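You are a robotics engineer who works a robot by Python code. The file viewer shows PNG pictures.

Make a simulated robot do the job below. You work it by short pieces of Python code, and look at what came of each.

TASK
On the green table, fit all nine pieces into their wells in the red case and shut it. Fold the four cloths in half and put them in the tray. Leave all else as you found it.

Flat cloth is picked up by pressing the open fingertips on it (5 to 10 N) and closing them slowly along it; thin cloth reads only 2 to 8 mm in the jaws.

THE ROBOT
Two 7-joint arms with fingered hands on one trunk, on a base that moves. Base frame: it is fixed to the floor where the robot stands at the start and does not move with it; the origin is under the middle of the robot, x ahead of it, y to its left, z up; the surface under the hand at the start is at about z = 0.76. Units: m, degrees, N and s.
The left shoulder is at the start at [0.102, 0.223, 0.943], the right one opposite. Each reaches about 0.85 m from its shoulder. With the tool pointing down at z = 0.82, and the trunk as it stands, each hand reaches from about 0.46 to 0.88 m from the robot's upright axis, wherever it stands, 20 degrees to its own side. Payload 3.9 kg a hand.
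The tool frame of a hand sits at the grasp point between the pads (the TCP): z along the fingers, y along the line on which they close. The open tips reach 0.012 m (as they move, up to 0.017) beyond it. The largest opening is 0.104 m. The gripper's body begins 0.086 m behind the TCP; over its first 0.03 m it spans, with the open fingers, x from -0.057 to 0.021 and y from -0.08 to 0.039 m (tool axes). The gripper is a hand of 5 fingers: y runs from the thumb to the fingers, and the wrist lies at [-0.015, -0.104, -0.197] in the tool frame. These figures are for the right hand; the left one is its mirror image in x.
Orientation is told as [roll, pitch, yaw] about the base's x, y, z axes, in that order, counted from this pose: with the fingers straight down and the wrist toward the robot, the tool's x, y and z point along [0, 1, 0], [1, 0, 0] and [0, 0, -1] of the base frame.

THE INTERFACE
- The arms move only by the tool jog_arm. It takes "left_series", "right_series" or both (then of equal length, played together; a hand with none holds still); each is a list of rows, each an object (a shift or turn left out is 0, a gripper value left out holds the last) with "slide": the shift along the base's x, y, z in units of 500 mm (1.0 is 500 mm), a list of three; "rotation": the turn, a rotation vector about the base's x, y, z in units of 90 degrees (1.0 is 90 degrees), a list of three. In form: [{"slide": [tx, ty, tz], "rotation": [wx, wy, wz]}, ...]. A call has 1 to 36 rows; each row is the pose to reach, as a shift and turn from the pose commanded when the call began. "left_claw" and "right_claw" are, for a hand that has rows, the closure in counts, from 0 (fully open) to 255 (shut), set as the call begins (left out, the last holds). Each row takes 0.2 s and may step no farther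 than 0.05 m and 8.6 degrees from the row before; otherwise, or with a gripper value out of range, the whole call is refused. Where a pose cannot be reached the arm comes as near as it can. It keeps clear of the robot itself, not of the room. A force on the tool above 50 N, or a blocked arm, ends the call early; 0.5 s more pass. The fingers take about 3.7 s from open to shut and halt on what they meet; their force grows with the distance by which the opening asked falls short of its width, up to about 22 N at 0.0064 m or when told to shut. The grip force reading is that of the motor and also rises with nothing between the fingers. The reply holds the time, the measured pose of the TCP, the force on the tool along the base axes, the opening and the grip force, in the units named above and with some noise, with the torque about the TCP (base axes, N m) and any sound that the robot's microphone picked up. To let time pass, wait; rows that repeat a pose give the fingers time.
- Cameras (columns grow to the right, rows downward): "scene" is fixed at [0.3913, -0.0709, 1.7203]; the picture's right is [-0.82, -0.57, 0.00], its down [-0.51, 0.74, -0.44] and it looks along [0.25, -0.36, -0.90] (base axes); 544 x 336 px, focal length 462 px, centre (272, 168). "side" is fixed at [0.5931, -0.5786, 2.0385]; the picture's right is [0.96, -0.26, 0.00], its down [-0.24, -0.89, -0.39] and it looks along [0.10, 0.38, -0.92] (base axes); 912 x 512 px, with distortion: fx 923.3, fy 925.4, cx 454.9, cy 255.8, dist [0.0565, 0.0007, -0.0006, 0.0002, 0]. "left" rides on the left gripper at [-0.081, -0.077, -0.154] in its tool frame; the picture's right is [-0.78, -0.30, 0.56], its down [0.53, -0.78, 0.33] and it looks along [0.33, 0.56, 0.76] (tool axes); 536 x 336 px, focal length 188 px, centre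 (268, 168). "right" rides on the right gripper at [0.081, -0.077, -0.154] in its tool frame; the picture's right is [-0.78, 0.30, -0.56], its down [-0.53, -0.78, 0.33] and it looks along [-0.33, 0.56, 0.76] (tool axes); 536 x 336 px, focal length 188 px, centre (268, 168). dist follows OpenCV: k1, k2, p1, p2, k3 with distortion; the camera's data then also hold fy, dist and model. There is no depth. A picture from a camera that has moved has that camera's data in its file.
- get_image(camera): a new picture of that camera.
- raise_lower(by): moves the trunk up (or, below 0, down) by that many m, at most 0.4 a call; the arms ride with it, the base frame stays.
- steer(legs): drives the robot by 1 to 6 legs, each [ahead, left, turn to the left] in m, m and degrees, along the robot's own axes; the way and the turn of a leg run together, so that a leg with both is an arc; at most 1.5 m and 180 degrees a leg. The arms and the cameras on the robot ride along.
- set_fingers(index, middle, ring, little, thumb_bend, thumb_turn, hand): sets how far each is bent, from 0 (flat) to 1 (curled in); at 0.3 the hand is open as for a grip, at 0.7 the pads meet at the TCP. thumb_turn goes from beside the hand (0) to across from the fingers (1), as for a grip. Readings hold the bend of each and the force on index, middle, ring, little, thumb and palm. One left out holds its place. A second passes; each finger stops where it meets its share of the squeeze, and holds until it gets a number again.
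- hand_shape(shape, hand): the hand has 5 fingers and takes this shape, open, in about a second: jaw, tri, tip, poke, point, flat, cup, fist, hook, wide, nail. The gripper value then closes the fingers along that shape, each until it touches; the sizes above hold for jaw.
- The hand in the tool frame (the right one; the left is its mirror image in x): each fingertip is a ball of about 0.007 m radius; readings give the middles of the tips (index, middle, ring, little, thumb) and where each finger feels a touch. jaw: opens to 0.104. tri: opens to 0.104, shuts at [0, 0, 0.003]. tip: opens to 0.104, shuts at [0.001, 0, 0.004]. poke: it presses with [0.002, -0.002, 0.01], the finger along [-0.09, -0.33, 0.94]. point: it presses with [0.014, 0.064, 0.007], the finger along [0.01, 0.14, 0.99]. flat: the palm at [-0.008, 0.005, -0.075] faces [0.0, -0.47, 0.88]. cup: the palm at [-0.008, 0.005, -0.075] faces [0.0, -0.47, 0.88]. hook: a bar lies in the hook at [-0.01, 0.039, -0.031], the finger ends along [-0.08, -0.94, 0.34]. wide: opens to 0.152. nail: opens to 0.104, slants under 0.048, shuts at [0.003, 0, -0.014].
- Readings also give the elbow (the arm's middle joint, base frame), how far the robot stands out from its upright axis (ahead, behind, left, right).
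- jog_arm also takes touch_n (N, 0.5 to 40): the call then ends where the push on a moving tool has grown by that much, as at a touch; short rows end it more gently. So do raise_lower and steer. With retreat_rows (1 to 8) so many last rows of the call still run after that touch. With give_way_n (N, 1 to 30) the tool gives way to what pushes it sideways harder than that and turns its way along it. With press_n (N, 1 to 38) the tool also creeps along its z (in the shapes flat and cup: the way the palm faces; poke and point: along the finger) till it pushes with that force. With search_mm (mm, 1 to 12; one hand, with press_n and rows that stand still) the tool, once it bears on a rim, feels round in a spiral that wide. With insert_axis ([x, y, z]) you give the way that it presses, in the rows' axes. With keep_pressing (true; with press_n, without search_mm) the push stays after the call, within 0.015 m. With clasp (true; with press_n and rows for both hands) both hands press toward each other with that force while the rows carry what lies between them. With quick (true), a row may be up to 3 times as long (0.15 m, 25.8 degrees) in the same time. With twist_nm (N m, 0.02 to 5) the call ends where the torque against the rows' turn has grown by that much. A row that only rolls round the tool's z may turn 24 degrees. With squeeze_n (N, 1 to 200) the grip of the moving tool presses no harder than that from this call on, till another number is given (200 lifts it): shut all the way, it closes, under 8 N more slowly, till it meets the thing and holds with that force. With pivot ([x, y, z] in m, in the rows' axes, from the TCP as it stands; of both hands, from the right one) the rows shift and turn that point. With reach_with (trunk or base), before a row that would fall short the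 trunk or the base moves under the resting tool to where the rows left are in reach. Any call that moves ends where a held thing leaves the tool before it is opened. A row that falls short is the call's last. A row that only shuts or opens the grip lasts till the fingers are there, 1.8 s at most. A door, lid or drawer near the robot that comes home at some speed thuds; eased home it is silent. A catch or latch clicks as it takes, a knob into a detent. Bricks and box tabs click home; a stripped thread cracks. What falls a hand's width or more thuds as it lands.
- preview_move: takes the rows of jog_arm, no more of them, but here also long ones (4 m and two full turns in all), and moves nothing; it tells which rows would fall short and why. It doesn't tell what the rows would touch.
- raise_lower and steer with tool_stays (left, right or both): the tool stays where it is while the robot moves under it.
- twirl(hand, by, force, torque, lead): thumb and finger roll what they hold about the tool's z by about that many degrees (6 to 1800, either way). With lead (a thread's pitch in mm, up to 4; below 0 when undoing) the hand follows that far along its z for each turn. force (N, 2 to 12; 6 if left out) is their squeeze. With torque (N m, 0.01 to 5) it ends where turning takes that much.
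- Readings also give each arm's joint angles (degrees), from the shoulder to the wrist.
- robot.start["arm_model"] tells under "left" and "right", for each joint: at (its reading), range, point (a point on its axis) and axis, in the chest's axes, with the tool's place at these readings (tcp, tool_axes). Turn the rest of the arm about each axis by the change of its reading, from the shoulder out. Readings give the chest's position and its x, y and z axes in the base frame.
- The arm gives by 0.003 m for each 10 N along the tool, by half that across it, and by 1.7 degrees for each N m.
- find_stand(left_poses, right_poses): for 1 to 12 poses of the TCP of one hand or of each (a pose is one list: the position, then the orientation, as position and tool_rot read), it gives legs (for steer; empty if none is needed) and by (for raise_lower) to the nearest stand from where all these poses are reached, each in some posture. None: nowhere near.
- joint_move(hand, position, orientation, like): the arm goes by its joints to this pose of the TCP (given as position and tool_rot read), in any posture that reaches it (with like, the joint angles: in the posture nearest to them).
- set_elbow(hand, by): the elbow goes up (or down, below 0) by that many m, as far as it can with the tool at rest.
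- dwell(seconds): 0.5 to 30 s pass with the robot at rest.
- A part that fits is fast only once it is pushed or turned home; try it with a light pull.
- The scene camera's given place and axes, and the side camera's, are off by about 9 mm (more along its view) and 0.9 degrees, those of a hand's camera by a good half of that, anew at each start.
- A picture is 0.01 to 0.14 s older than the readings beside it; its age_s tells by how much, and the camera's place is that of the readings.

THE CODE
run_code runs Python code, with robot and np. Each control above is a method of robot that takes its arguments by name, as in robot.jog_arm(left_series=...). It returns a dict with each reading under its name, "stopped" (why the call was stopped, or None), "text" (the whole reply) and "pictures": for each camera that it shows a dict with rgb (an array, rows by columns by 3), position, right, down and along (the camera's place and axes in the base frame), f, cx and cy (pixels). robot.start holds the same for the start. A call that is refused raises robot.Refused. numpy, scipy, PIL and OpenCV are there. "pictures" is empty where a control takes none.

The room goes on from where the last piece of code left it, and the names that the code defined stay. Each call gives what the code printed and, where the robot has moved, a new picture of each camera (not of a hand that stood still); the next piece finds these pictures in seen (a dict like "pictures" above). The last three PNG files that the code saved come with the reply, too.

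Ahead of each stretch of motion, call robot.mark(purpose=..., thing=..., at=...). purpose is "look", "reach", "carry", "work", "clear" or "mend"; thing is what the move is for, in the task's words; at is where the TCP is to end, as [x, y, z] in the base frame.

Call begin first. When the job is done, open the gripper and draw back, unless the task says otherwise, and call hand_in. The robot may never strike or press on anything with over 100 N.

Request:
begin()

```text
The code runs in /workdir/runs/start0.
clock: 0.0
left_position: [0.6022, 0.0482, 1.0165]
left_tool_rot: [0.0, 0.1, 0.0]
left_force: [0.0, 0.0, 0.0]
left_torque: [0.0, 0.0, 0.0]
left_grip_width: 0.1036
left_grip_force: 0.1
left_shape: jaw
left_bend: [0.3, 0.3, 0.3, 0.3, 0.3, 0.97]
left_finger forces: [0.0, 0.0, 0.1, 0.0, 0.0, 0.0]
left_fingertips: [[-0.0059, 0.0588, 0.0033], [0.0115, 0.0593, 0.0044], [0.0277, 0.0596, 0.0004], [0.0431, 0.0568, -0.0196], [-0.0001, -0.0582, 0.0018]]
left_joint angles: [135.2, 19.6, -77.7, 81.3, 78.7, -96.9, 60.0]
left_elbow: [0.382, 0.314, 1.087]
right_position: [0.3465, -0.3076, 1.0921]
right_tool_rot: [0.0, 0.0, 0.0]
right_force: [0.0, 0.0, 0.0]
right_torque: [0.0, 0.0, 0.0]
right_grip_width: 0.1036
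right_grip_force: 0.0
right_shape: jaw
right_bend: [0.3, 0.3, 0.3, 0.3, 0.3, 0.97]
right_finger forces: [0.0, 0.0, 0.0, 0.0, 0.0, 0.1]
right_fingertips: [[0.0052, 0.058, 0.0026], [-0.0115, 0.0592, 0.0043], [-0.0277, 0.0588, 0.0001], [-0.0428, 0.057, -0.0192], [0.0, -0.0595, 0.0022]]
right_joint angles: [30.5, 117.8, 48.1, 112.1, -59.4, 97.3, -138.7]
right_elbow: [0.082, -0.506, 1.108]
trunk travel left (down, up): [-0.086, 0.306]
robot x, y, heading: [-0.0024, 0.0012, -0.1]
stands out: [0.68, 0.45, 0.39, 0.58]
chest position: [0.0649, -0.0006, 0.957]
chest axes: [[0.9458, 0.0002, -0.3247], [0.0, 1.0, 0.0006], [0.3247, -0.0006, 0.9458]]
at 0 s; pictures: scene, right, left, side
```

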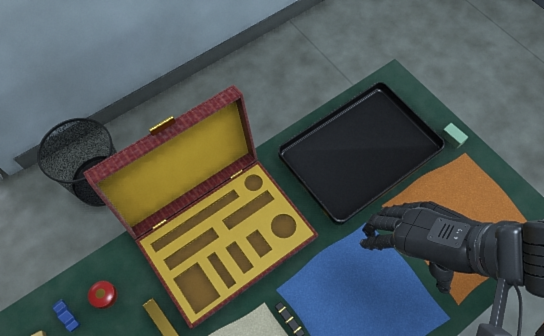

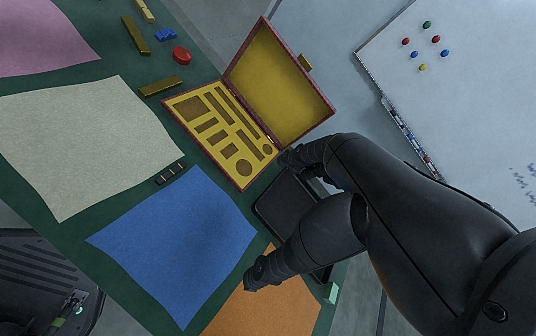

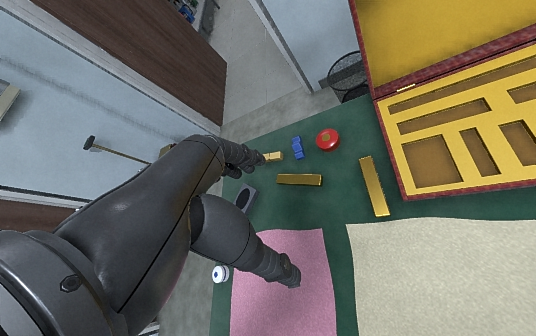

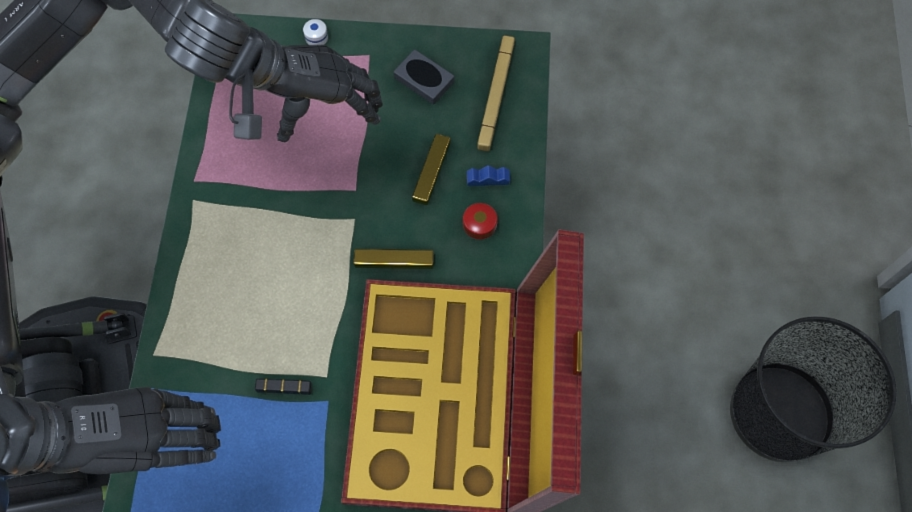

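```python
from PIL import Image
import cv2
S=robot.start
print(S.keys())
for k,p in S['pictures'].items():
    print(k,{a:(b if a!='rgb' else b.shape) for a,b in p.items()})
print(S['arm_model'])
def save(p,name,s=2,box=None):
    im=Image.fromarray(p['rgb'] if isinstance(p,dict) else p)
    if box: im=im.crop(box)
    im=im.resize((int(im.width*s),int(im.height*s)),Image.BICUBIC)
    im.save(name)
save(S['pictures']['side'],'side.png',2)
save(S['pictures']['scene'],'scene.png',3)
save(S['pictures']['right'],'right.png',3)
```

```text
dict_keys(['stopped', 'text', 'clock', 'left_position', 'left_tool_rot', 'left_force', 'left_torque', 'left_grip_width', 'left_grip_force', 'left_shape', 'left_bend', 'left_finger forces', 'left_fingertips', 'left_joint angles', 'left_elbow', 'right_position', 'right_tool_rot', 'right_force', 'right_torque', 'right_grip_width', 'right_grip_force', 'right_shape', 'right_bend', 'right_finger forces', 'right_fingertips', 'right_joint angles', 'right_elbow', 'trunk travel left (down, up)', 'robot x, y, heading', 'stands out', 'chest position', 'chest axes', 'pictures', 'arm_model'])
scene {'position': array([ 0.3913, -0.0709,  1.7203]), 'right': array([-0.822 , -0.5695,  0.    ]), 'down': array([-0.5122,  0.7393, -0.4372]), 'along': array([ 0.249 , -0.3594, -0.8994]), 'f': 461.6, 'cx': 272.0, 'cy': 168.0, 'age_s': 0.036, 'rgb': (336, 544, 3)}
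right {'position': array([ 0.27  , -0.2273,  1.246 ]), 'right': array([ 0.2971, -0.7768,  0.5553]), 'down': array([-0.777 , -0.5347, -0.3323]), 'along': array([ 0.555 , -0.3328, -0.7624]), 'f': 188.4, 'cx': 268.0, 'cy': 168.0, 'age_s': 0.028, 'rgb': (336, 536, 3)}
left {'position': array([ 0.5251, -0.0334,  1.1699]), 'right': array([-0.2964, -0.7765, -0.556 ]), 'down': array([-0.7782,  0.5339, -0.3308]), 'along': array([ 0.5537,  0.3346, -0.7625]), 'f': 188.4, 'cx': 268.0, 'cy': 168.0, 'age_s': 0.035, 'rgb': (336, 536, 3)}
side {'position': array([ 0.5931, -0.5786,  2.0385]), 'right': array([ 0.9648, -0.2632,  0.    ]), 'down': array([-0.242 , -0.8872, -0.3927]), 'along': array([ 0.1034,  0.3789, -0.9196]), 'f': 923.3, 'cx': 454.9, 'cy': 255.8, 'fy': 925.4, 'dist': array([ 0.0565,  0.0007, -0.0006,  0.0002,  0.    ]), 'model': 'radial', 'age_s': 0.027, 'rgb': (512, 912, 3)}
{'left': {'at': [135.19, 19.59, -77.71, 81.28, 78.7, -96.86, 59.97], 'range': [[-66.0, 170.0], [-23.0, 147.0], [-147.0, 147.0], [2.0, 144.0], [-164.0, 164.0], [-115.0, 115.0], [-172.0, 172.0]], 'point': [[0.0393, 0.1541, -0.0011], [0.0393, 0.2236, -0.0011], [0.1045, 0.2566, 0.0646], [0.2582, 0.3151, 0.2257], [0.2884, 0.2415, 0.2842], [0.3251, 0.0648, 0.3829], [0.3707, 0.0648, 0.3521]], 'axis': [[-0.0002, -1.0, 0.0006], [-0.7102, 0.0006, 0.704], [-0.6633, -0.3355, -0.6689], [0.7441, -0.2011, -0.637], [-0.1788, 0.8589, -0.48], [-0.4854, -0.5014, -0.7163], [-0.8284, 0.0016, 0.5602]], 'slides': [False, False, False, False, False, False, False], 'tcp': [0.4879, 0.0495, 0.2302], 'tool_axes': [[0.0008, 1.0, -0.0017], [0.9459, -0.0002, 0.3244], [0.3244, -0.0019, -0.9459]]}, 'right': {'at': [30.47, 117.78, 48.08, 112.11, -59.38, 97.27, -138.7], 'range': [[-66.0, 170.0], [-23.0, 147.0], [-147.0, 147.0], [2.0, 144.0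], [-164.0, 164.0], [-115.0, 115.0], [-172.0, 172.0]], 'point': [[0.0392, -0.1529, -0.0009], [0.0392, -0.2225, -0.0008], [0.0159, -0.3094, 0.0387], [-0.0336, -0.5053, 0.149], [-0.0059, -0.4557, 0.2299], [0.0584, -0.3211, 0.3714], [0.104, -0.3211, 0.3406]], 'axis': [[-0.0002, -1.0, 0.0006], [-0.8613, -0.0001, -0.508], [-0.237, -0.8845, 0.402], [-0.9411, 0.3117, 0.131], [0.3126, 0.6546, 0.6884], [-0.3686, 0.7515, -0.5472], [0.8289, -0.0008, -0.5594]], 'slides': [False, False, False, False, False, False, False], 'tcp': [0.2213, -0.3063, 0.2189], 'tool_axes': [[0.0009, 1.0, -0.0001], [0.9456, -0.0008, 0.3253], [0.3253, -0.0004, -0.9456]]}}
at 0 s; pictures: side.png, scene.png, right.png
```

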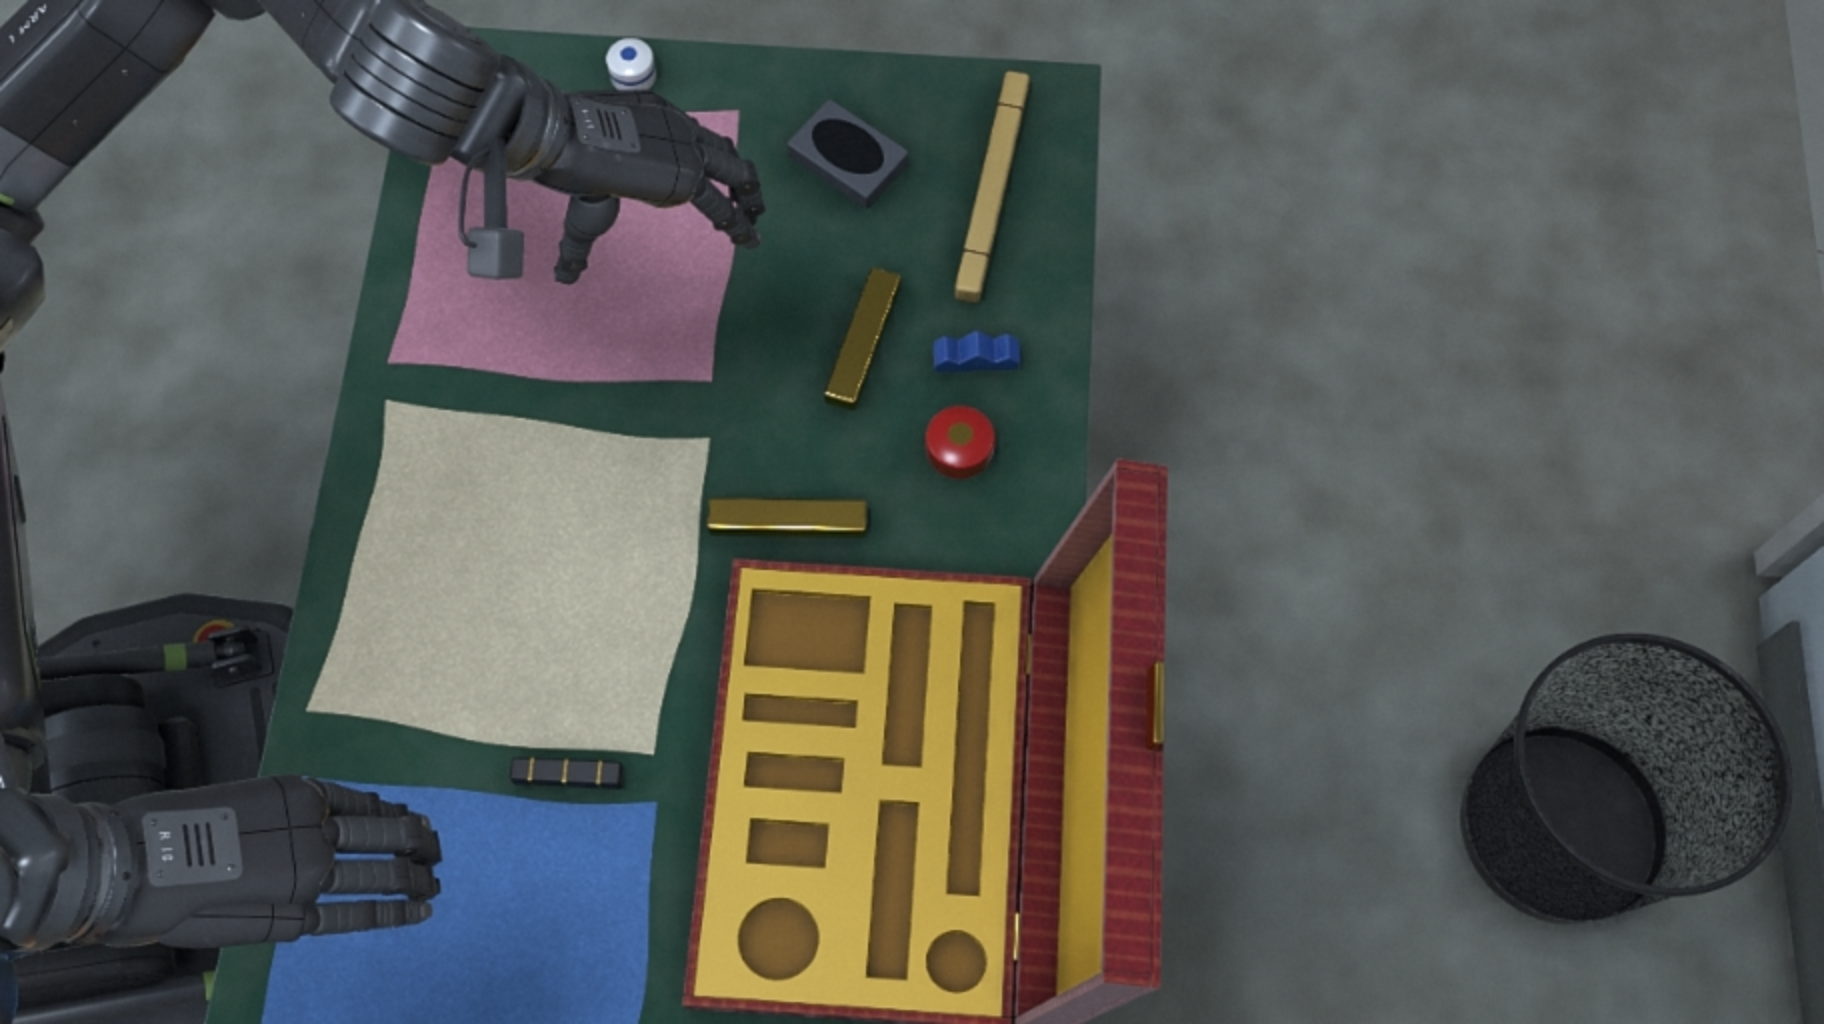

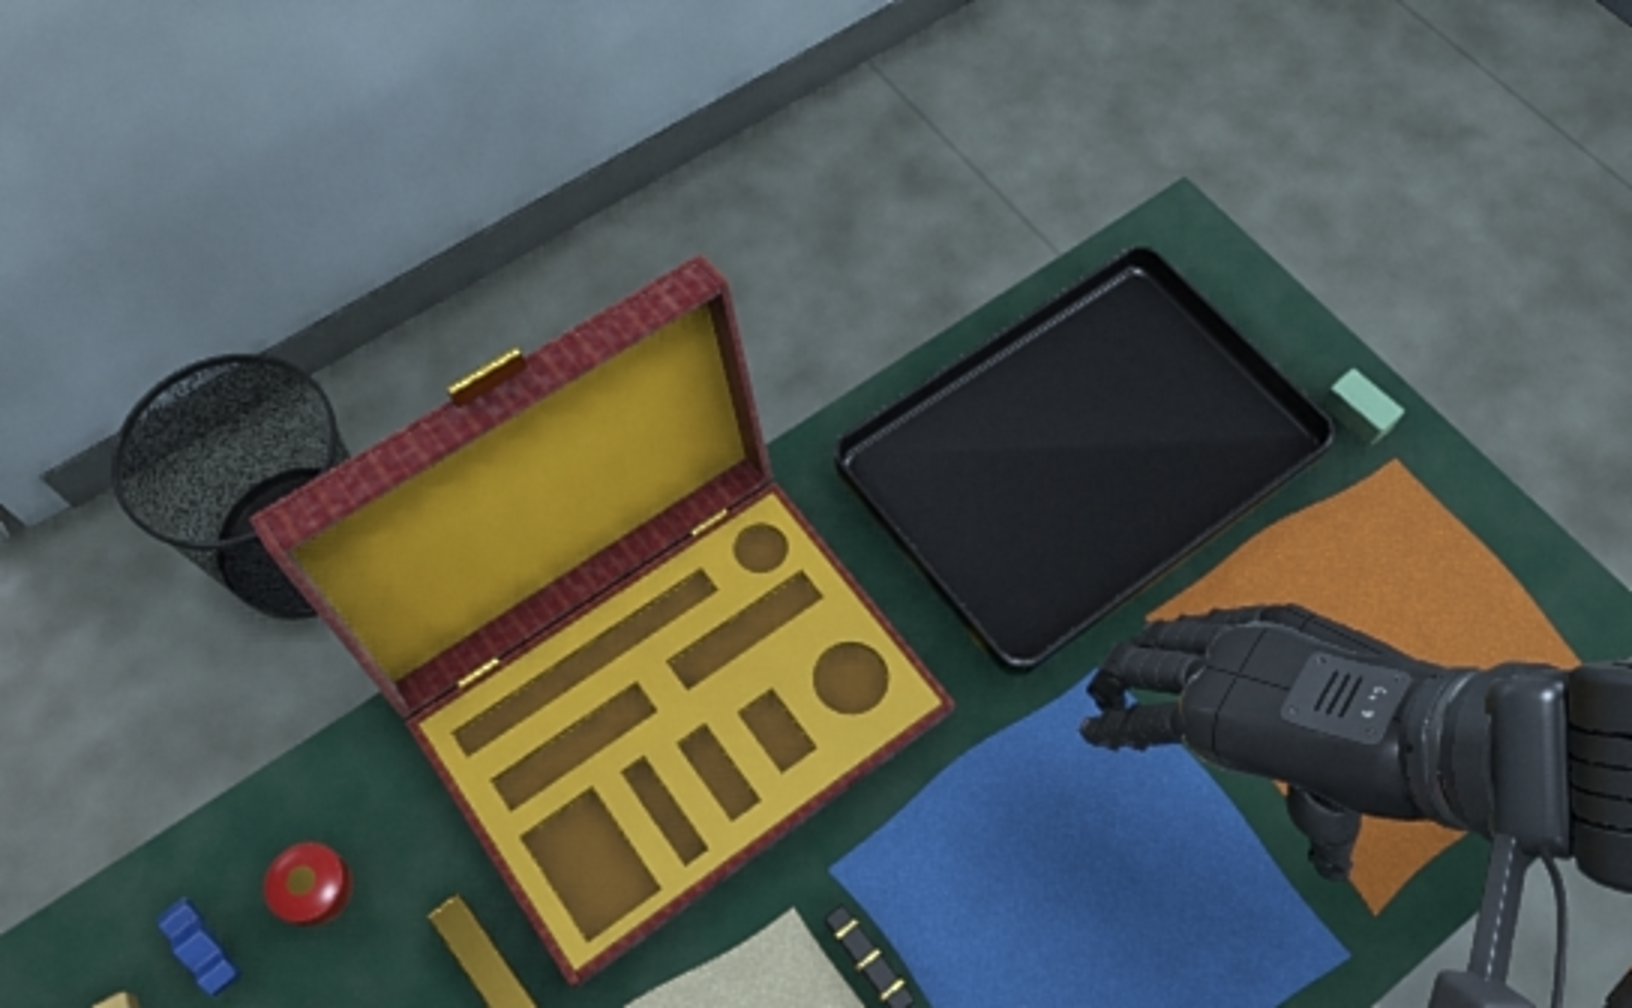

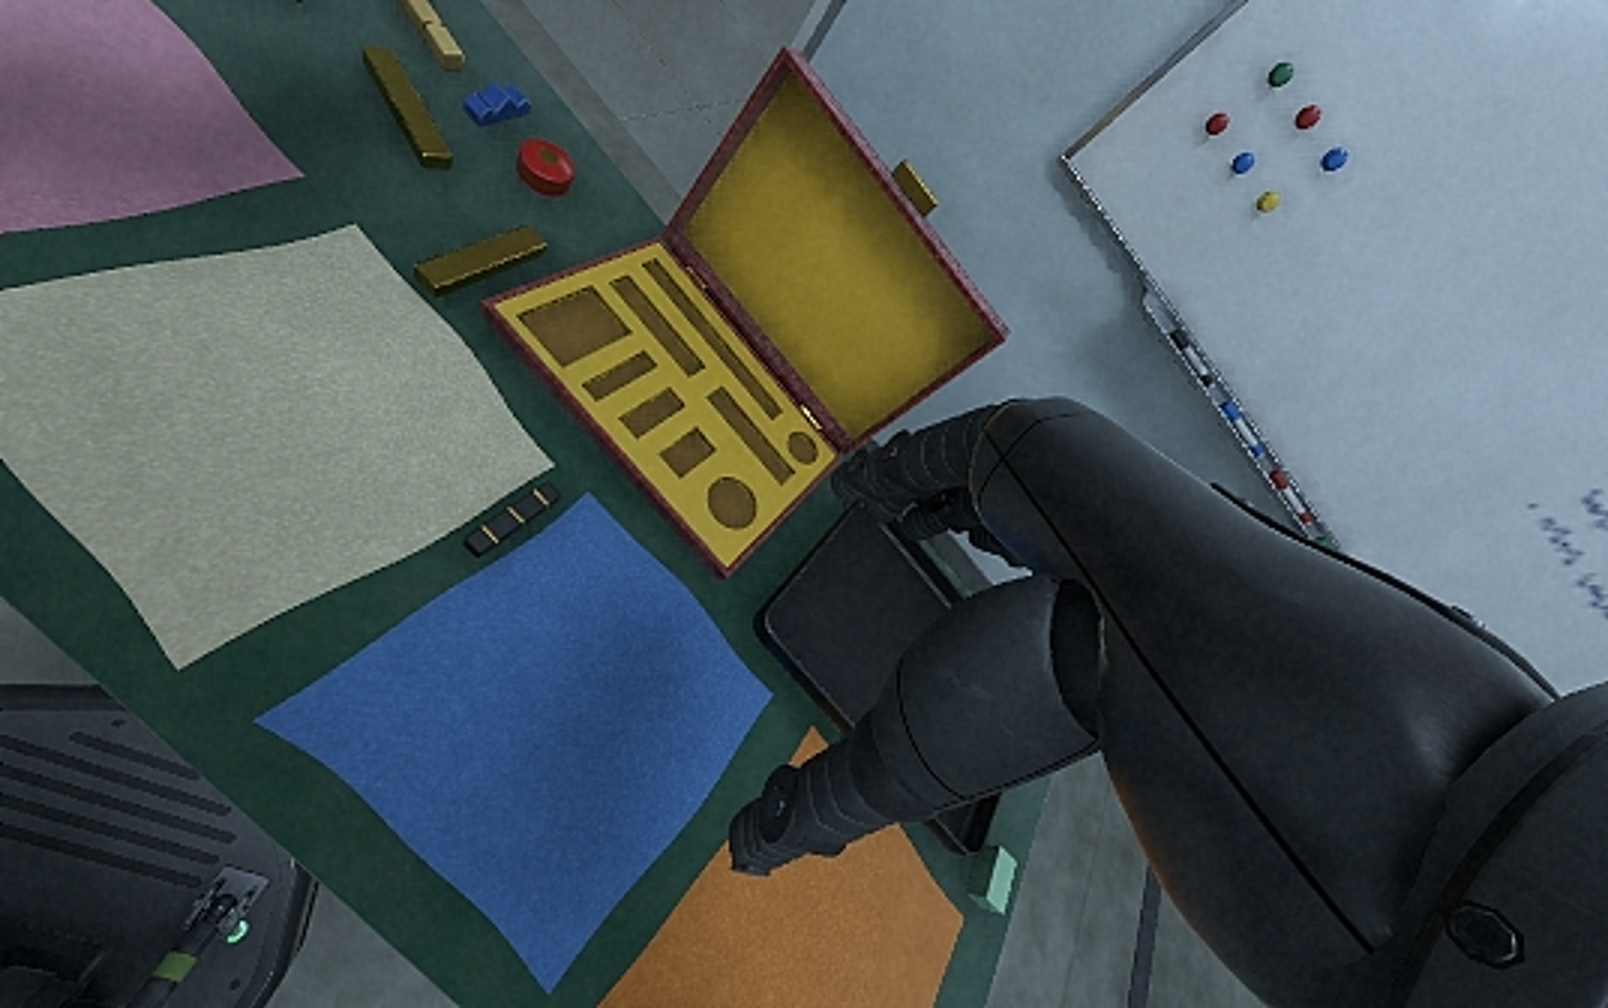

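```python
import time
print([a for a in dir(robot) if not a.startswith('_')])
r=robot.get_image(camera='side')
print(r.keys(), r['text'])
def grab(cam,n=4):
    acc=None
    for i in range(n):
        r=robot.get_image(camera=cam); p=r['pictures'][cam]
        acc=p['rgb'].astype(float) if acc is None else acc+p['rgb']
    p=dict(p); p['rgb']=(acc/n).round().astype(np.uint8); return p
P0={c:grab(c,4) for c in ['side','scene','left','right']}
print(robot.get_image(camera='side')['text'])
save(P0['left'],'left.png',3)
```

```text
['Refused', 'start']
dict_keys(['stopped', 'text', 'taken', 'pictures']) taken
taken
at 0 s; pictures: left.png
```

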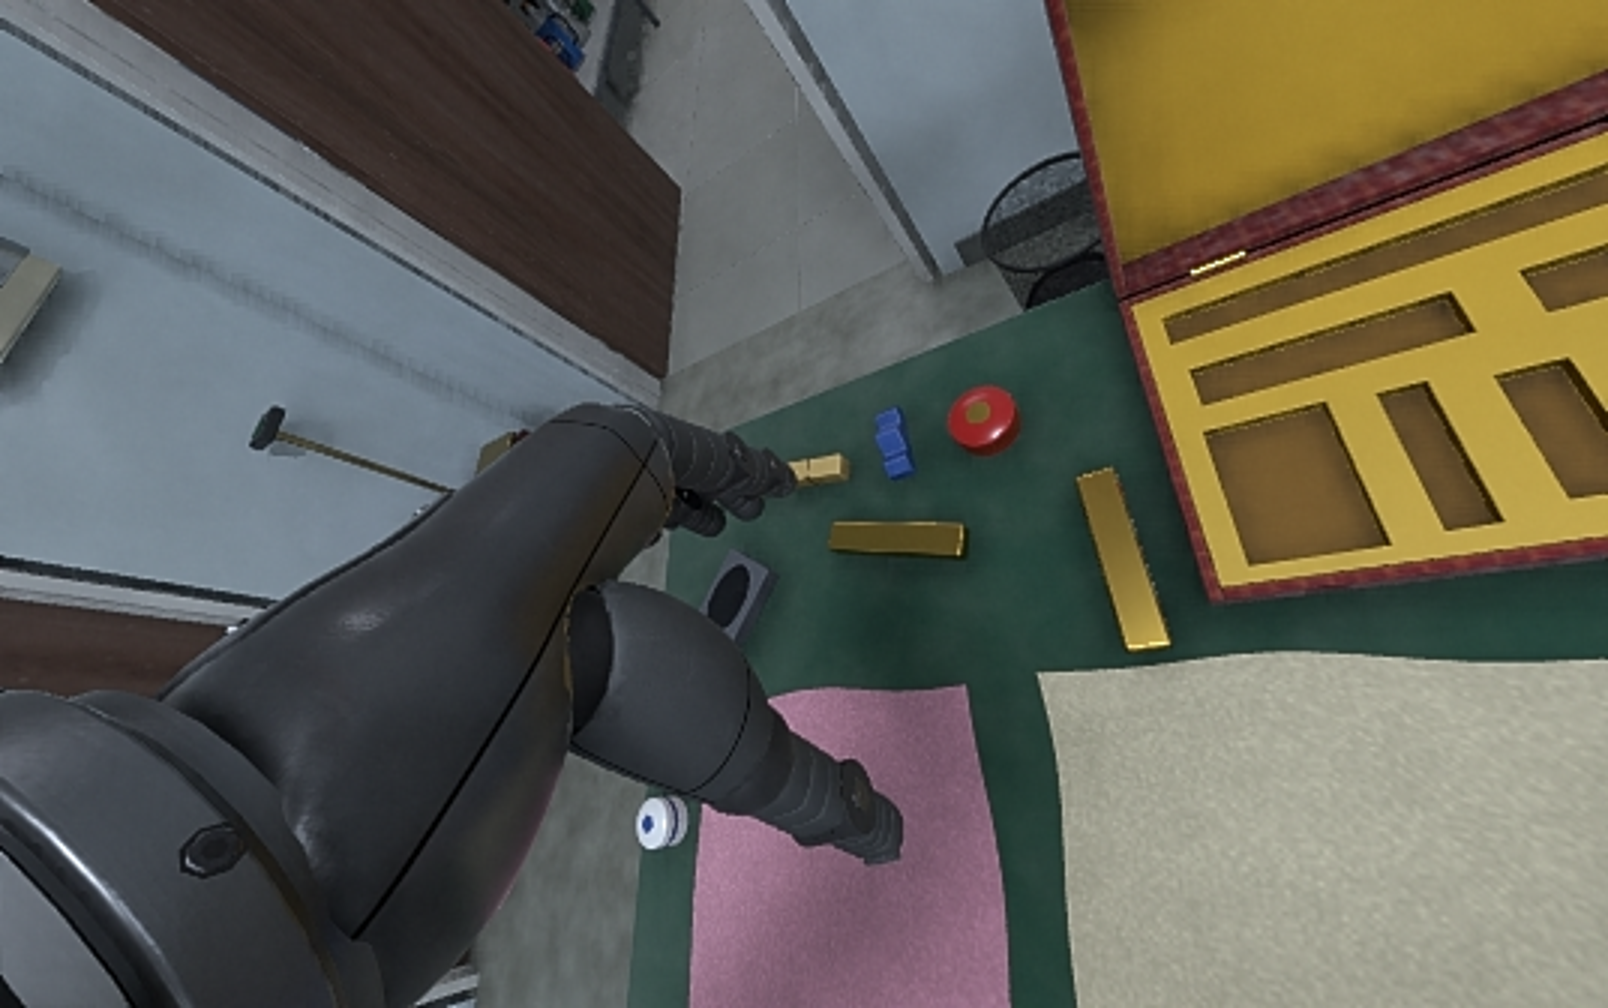

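```python
from scipy.spatial.transform import Rotation as Rot
from scipy.optimize import least_squares
from PIL import ImageDraw
def camR(p):
    R=np.array([p['right'],p['down'],p['along']],float)
    u,s,vt=np.linalg.svd(R); return u@vt
def proj(p,X):
    X=np.asarray(X,float); c=(X-p['position'])@camR(p).T
    x=c[...,0]/c[...,2]; y=c[...,1]/c[...,2]
    if 'dist' in p:
        k1,k2,p1,p2,k3=p['dist']; r2=x*x+y*y; g=1+k1*r2+k2*r2**2+k3*r2**3
        x,y=x*g+2*p1*x*y+p2*(r2+2*x*x), y*g+p1*(r2+2*y*y)+2*p2*x*y
    return np.stack([p['cx']+p['f']*x,p['cy']+p.get('fy',p['f'])*y],-1)
def ray(p,uv):
    uv=np.asarray(uv,float)
    x=(uv[...,0]-p['cx'])/p['f']; y=(uv[...,1]-p['cy'])/p.get('fy',p['f'])
    if 'dist' in p:
        k1,k2,p1,p2,k3=p['dist']; x0,y0=x,y
        for i in range(8):
            r2=x*x+y*y; g=1+k1*r2+k2*r2**2+k3*r2**3
            x,y=(x0-2*p1*x*y-p2*(r2+2*x*x))/g,(y0-p1*(r2+2*y*y)-2*p2*x*y)/g
    return np.stack([x,y,np.ones_like(x)],-1)@camR(p)
def onz(p,uv,z):
    d=ray(p,uv); t=(z-p['position'][2])/d[...,2]
    return p['position']+d*t[...,None]
# pixel convention: continuous coords, pixel i covers [i,i+1]
def topmap(p,z,xr,yr,res=0.001,grid=0.05,label=True):
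    # picture: up = +x, right = -y
    xs=np.arange(xr[1],xr[0],-res)-res/2; ys=np.arange(yr[1],yr[0],-res)-res/2
    X,Y=np.meshgrid(xs,ys,indexing='ij')
    uv=proj(p,np.stack([X,Y,np.full_like(X,z)],-1))-0.5
    im=cv2.remap(p['rgb'],uv[...,0].astype(np.float32),uv[...,1].astype(np.float32),cv2.INTER_CUBIC)
    im=Image.fromarray(im); d=ImageDraw.Draw(im,'RGBA')
    if grid:
        for x in np.arange(np.ceil(xr[0]/grid)*grid,xr[1],grid):
            v=(xr[1]-x)/res; d.line([(0,v),(im.width,v)],fill=(255,255,255,60)); d.text((2,v),'%.3f'%x,fill=(255,255,0))
        for y in np.arange(np.ceil(yr[0]/grid)*grid,yr[1],grid):
            u=(yr[1]-y)/res; d.line([(u,0),(u,im.height)],fill=(255,255,255,60)); d.text((u+2,2),'%.3f'%y,fill=(255,255,0))
    return im
for c in ['side','scene','right']:
    topmap(P0[c],0.76,(0.2,1.1),(-0.95,0.6),0.001).save('m_%s.png'%c)
```

```text
at 0 s; pictures: m_side.png, m_scene.png, m_right.png
```

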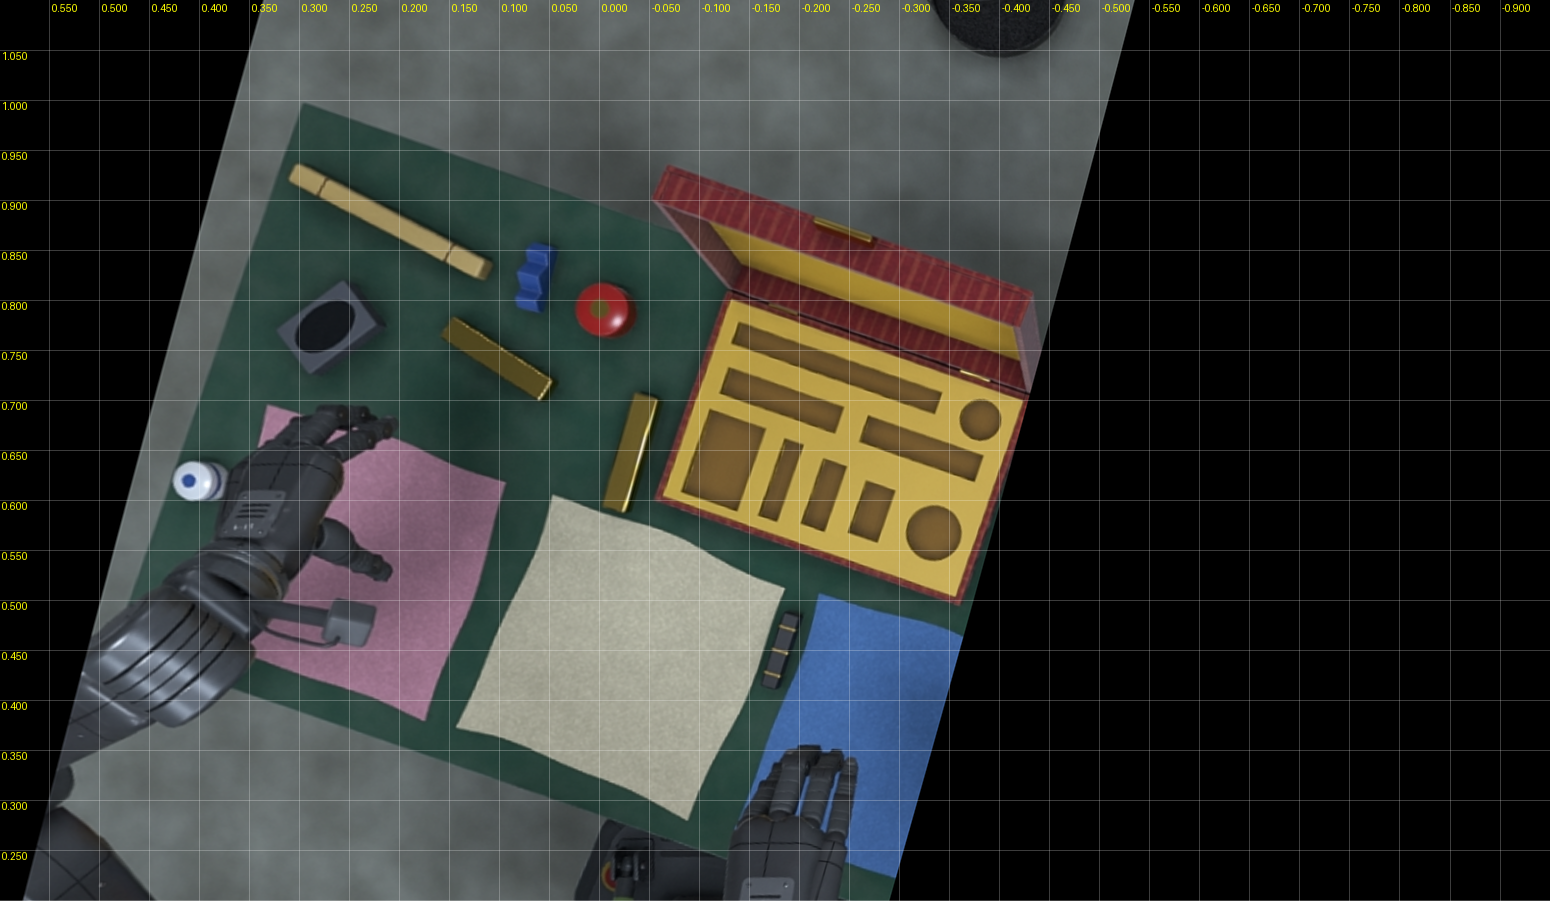

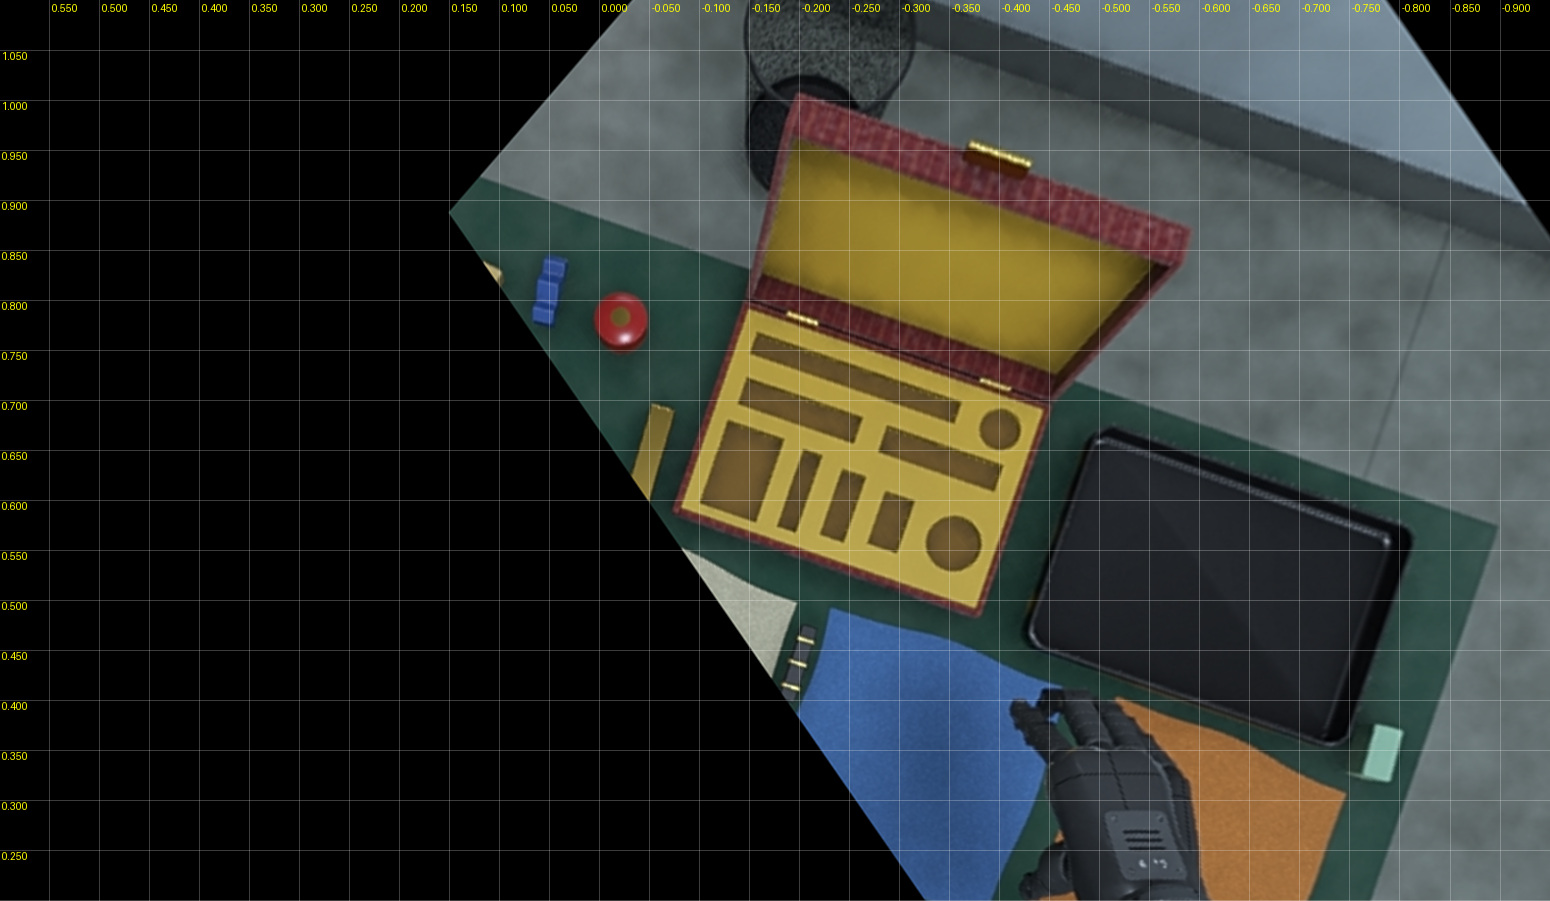

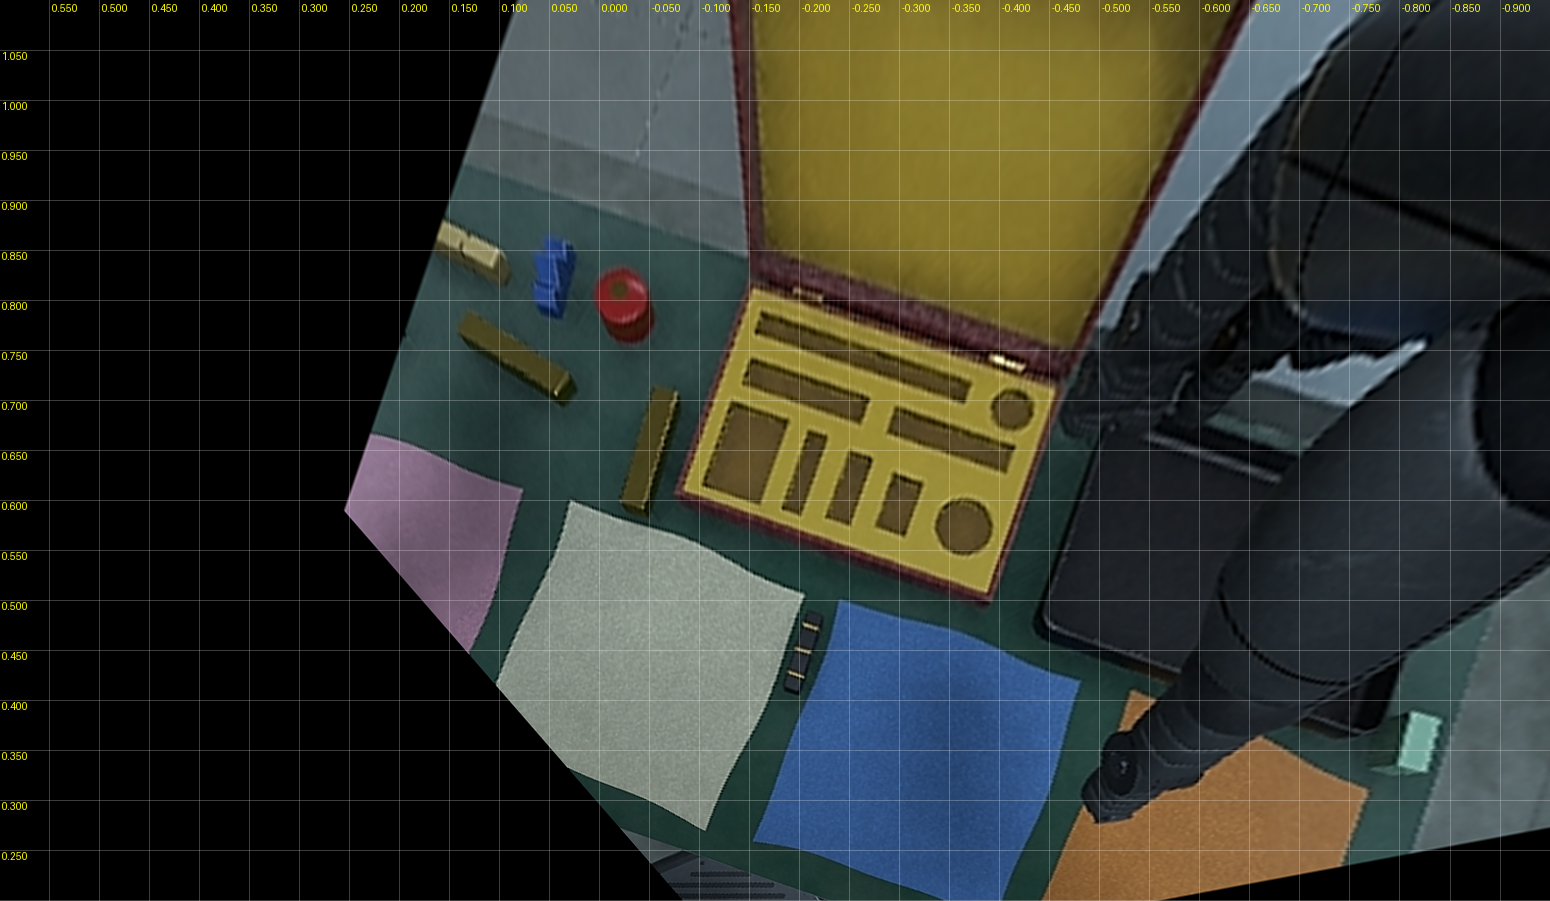

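```python
P0={c:grab(c,10) for c in ['side','scene','left','right']}
save(P0['side'],'a.png',5,(330,220,600,512))
save(P0['left'],'b.png',8,(350,40,536,230))
save(P0['side'],'c.png',5,(280,10,560,280))
```

```text
at 0 s; pictures: a.png, b.png, c.png
```

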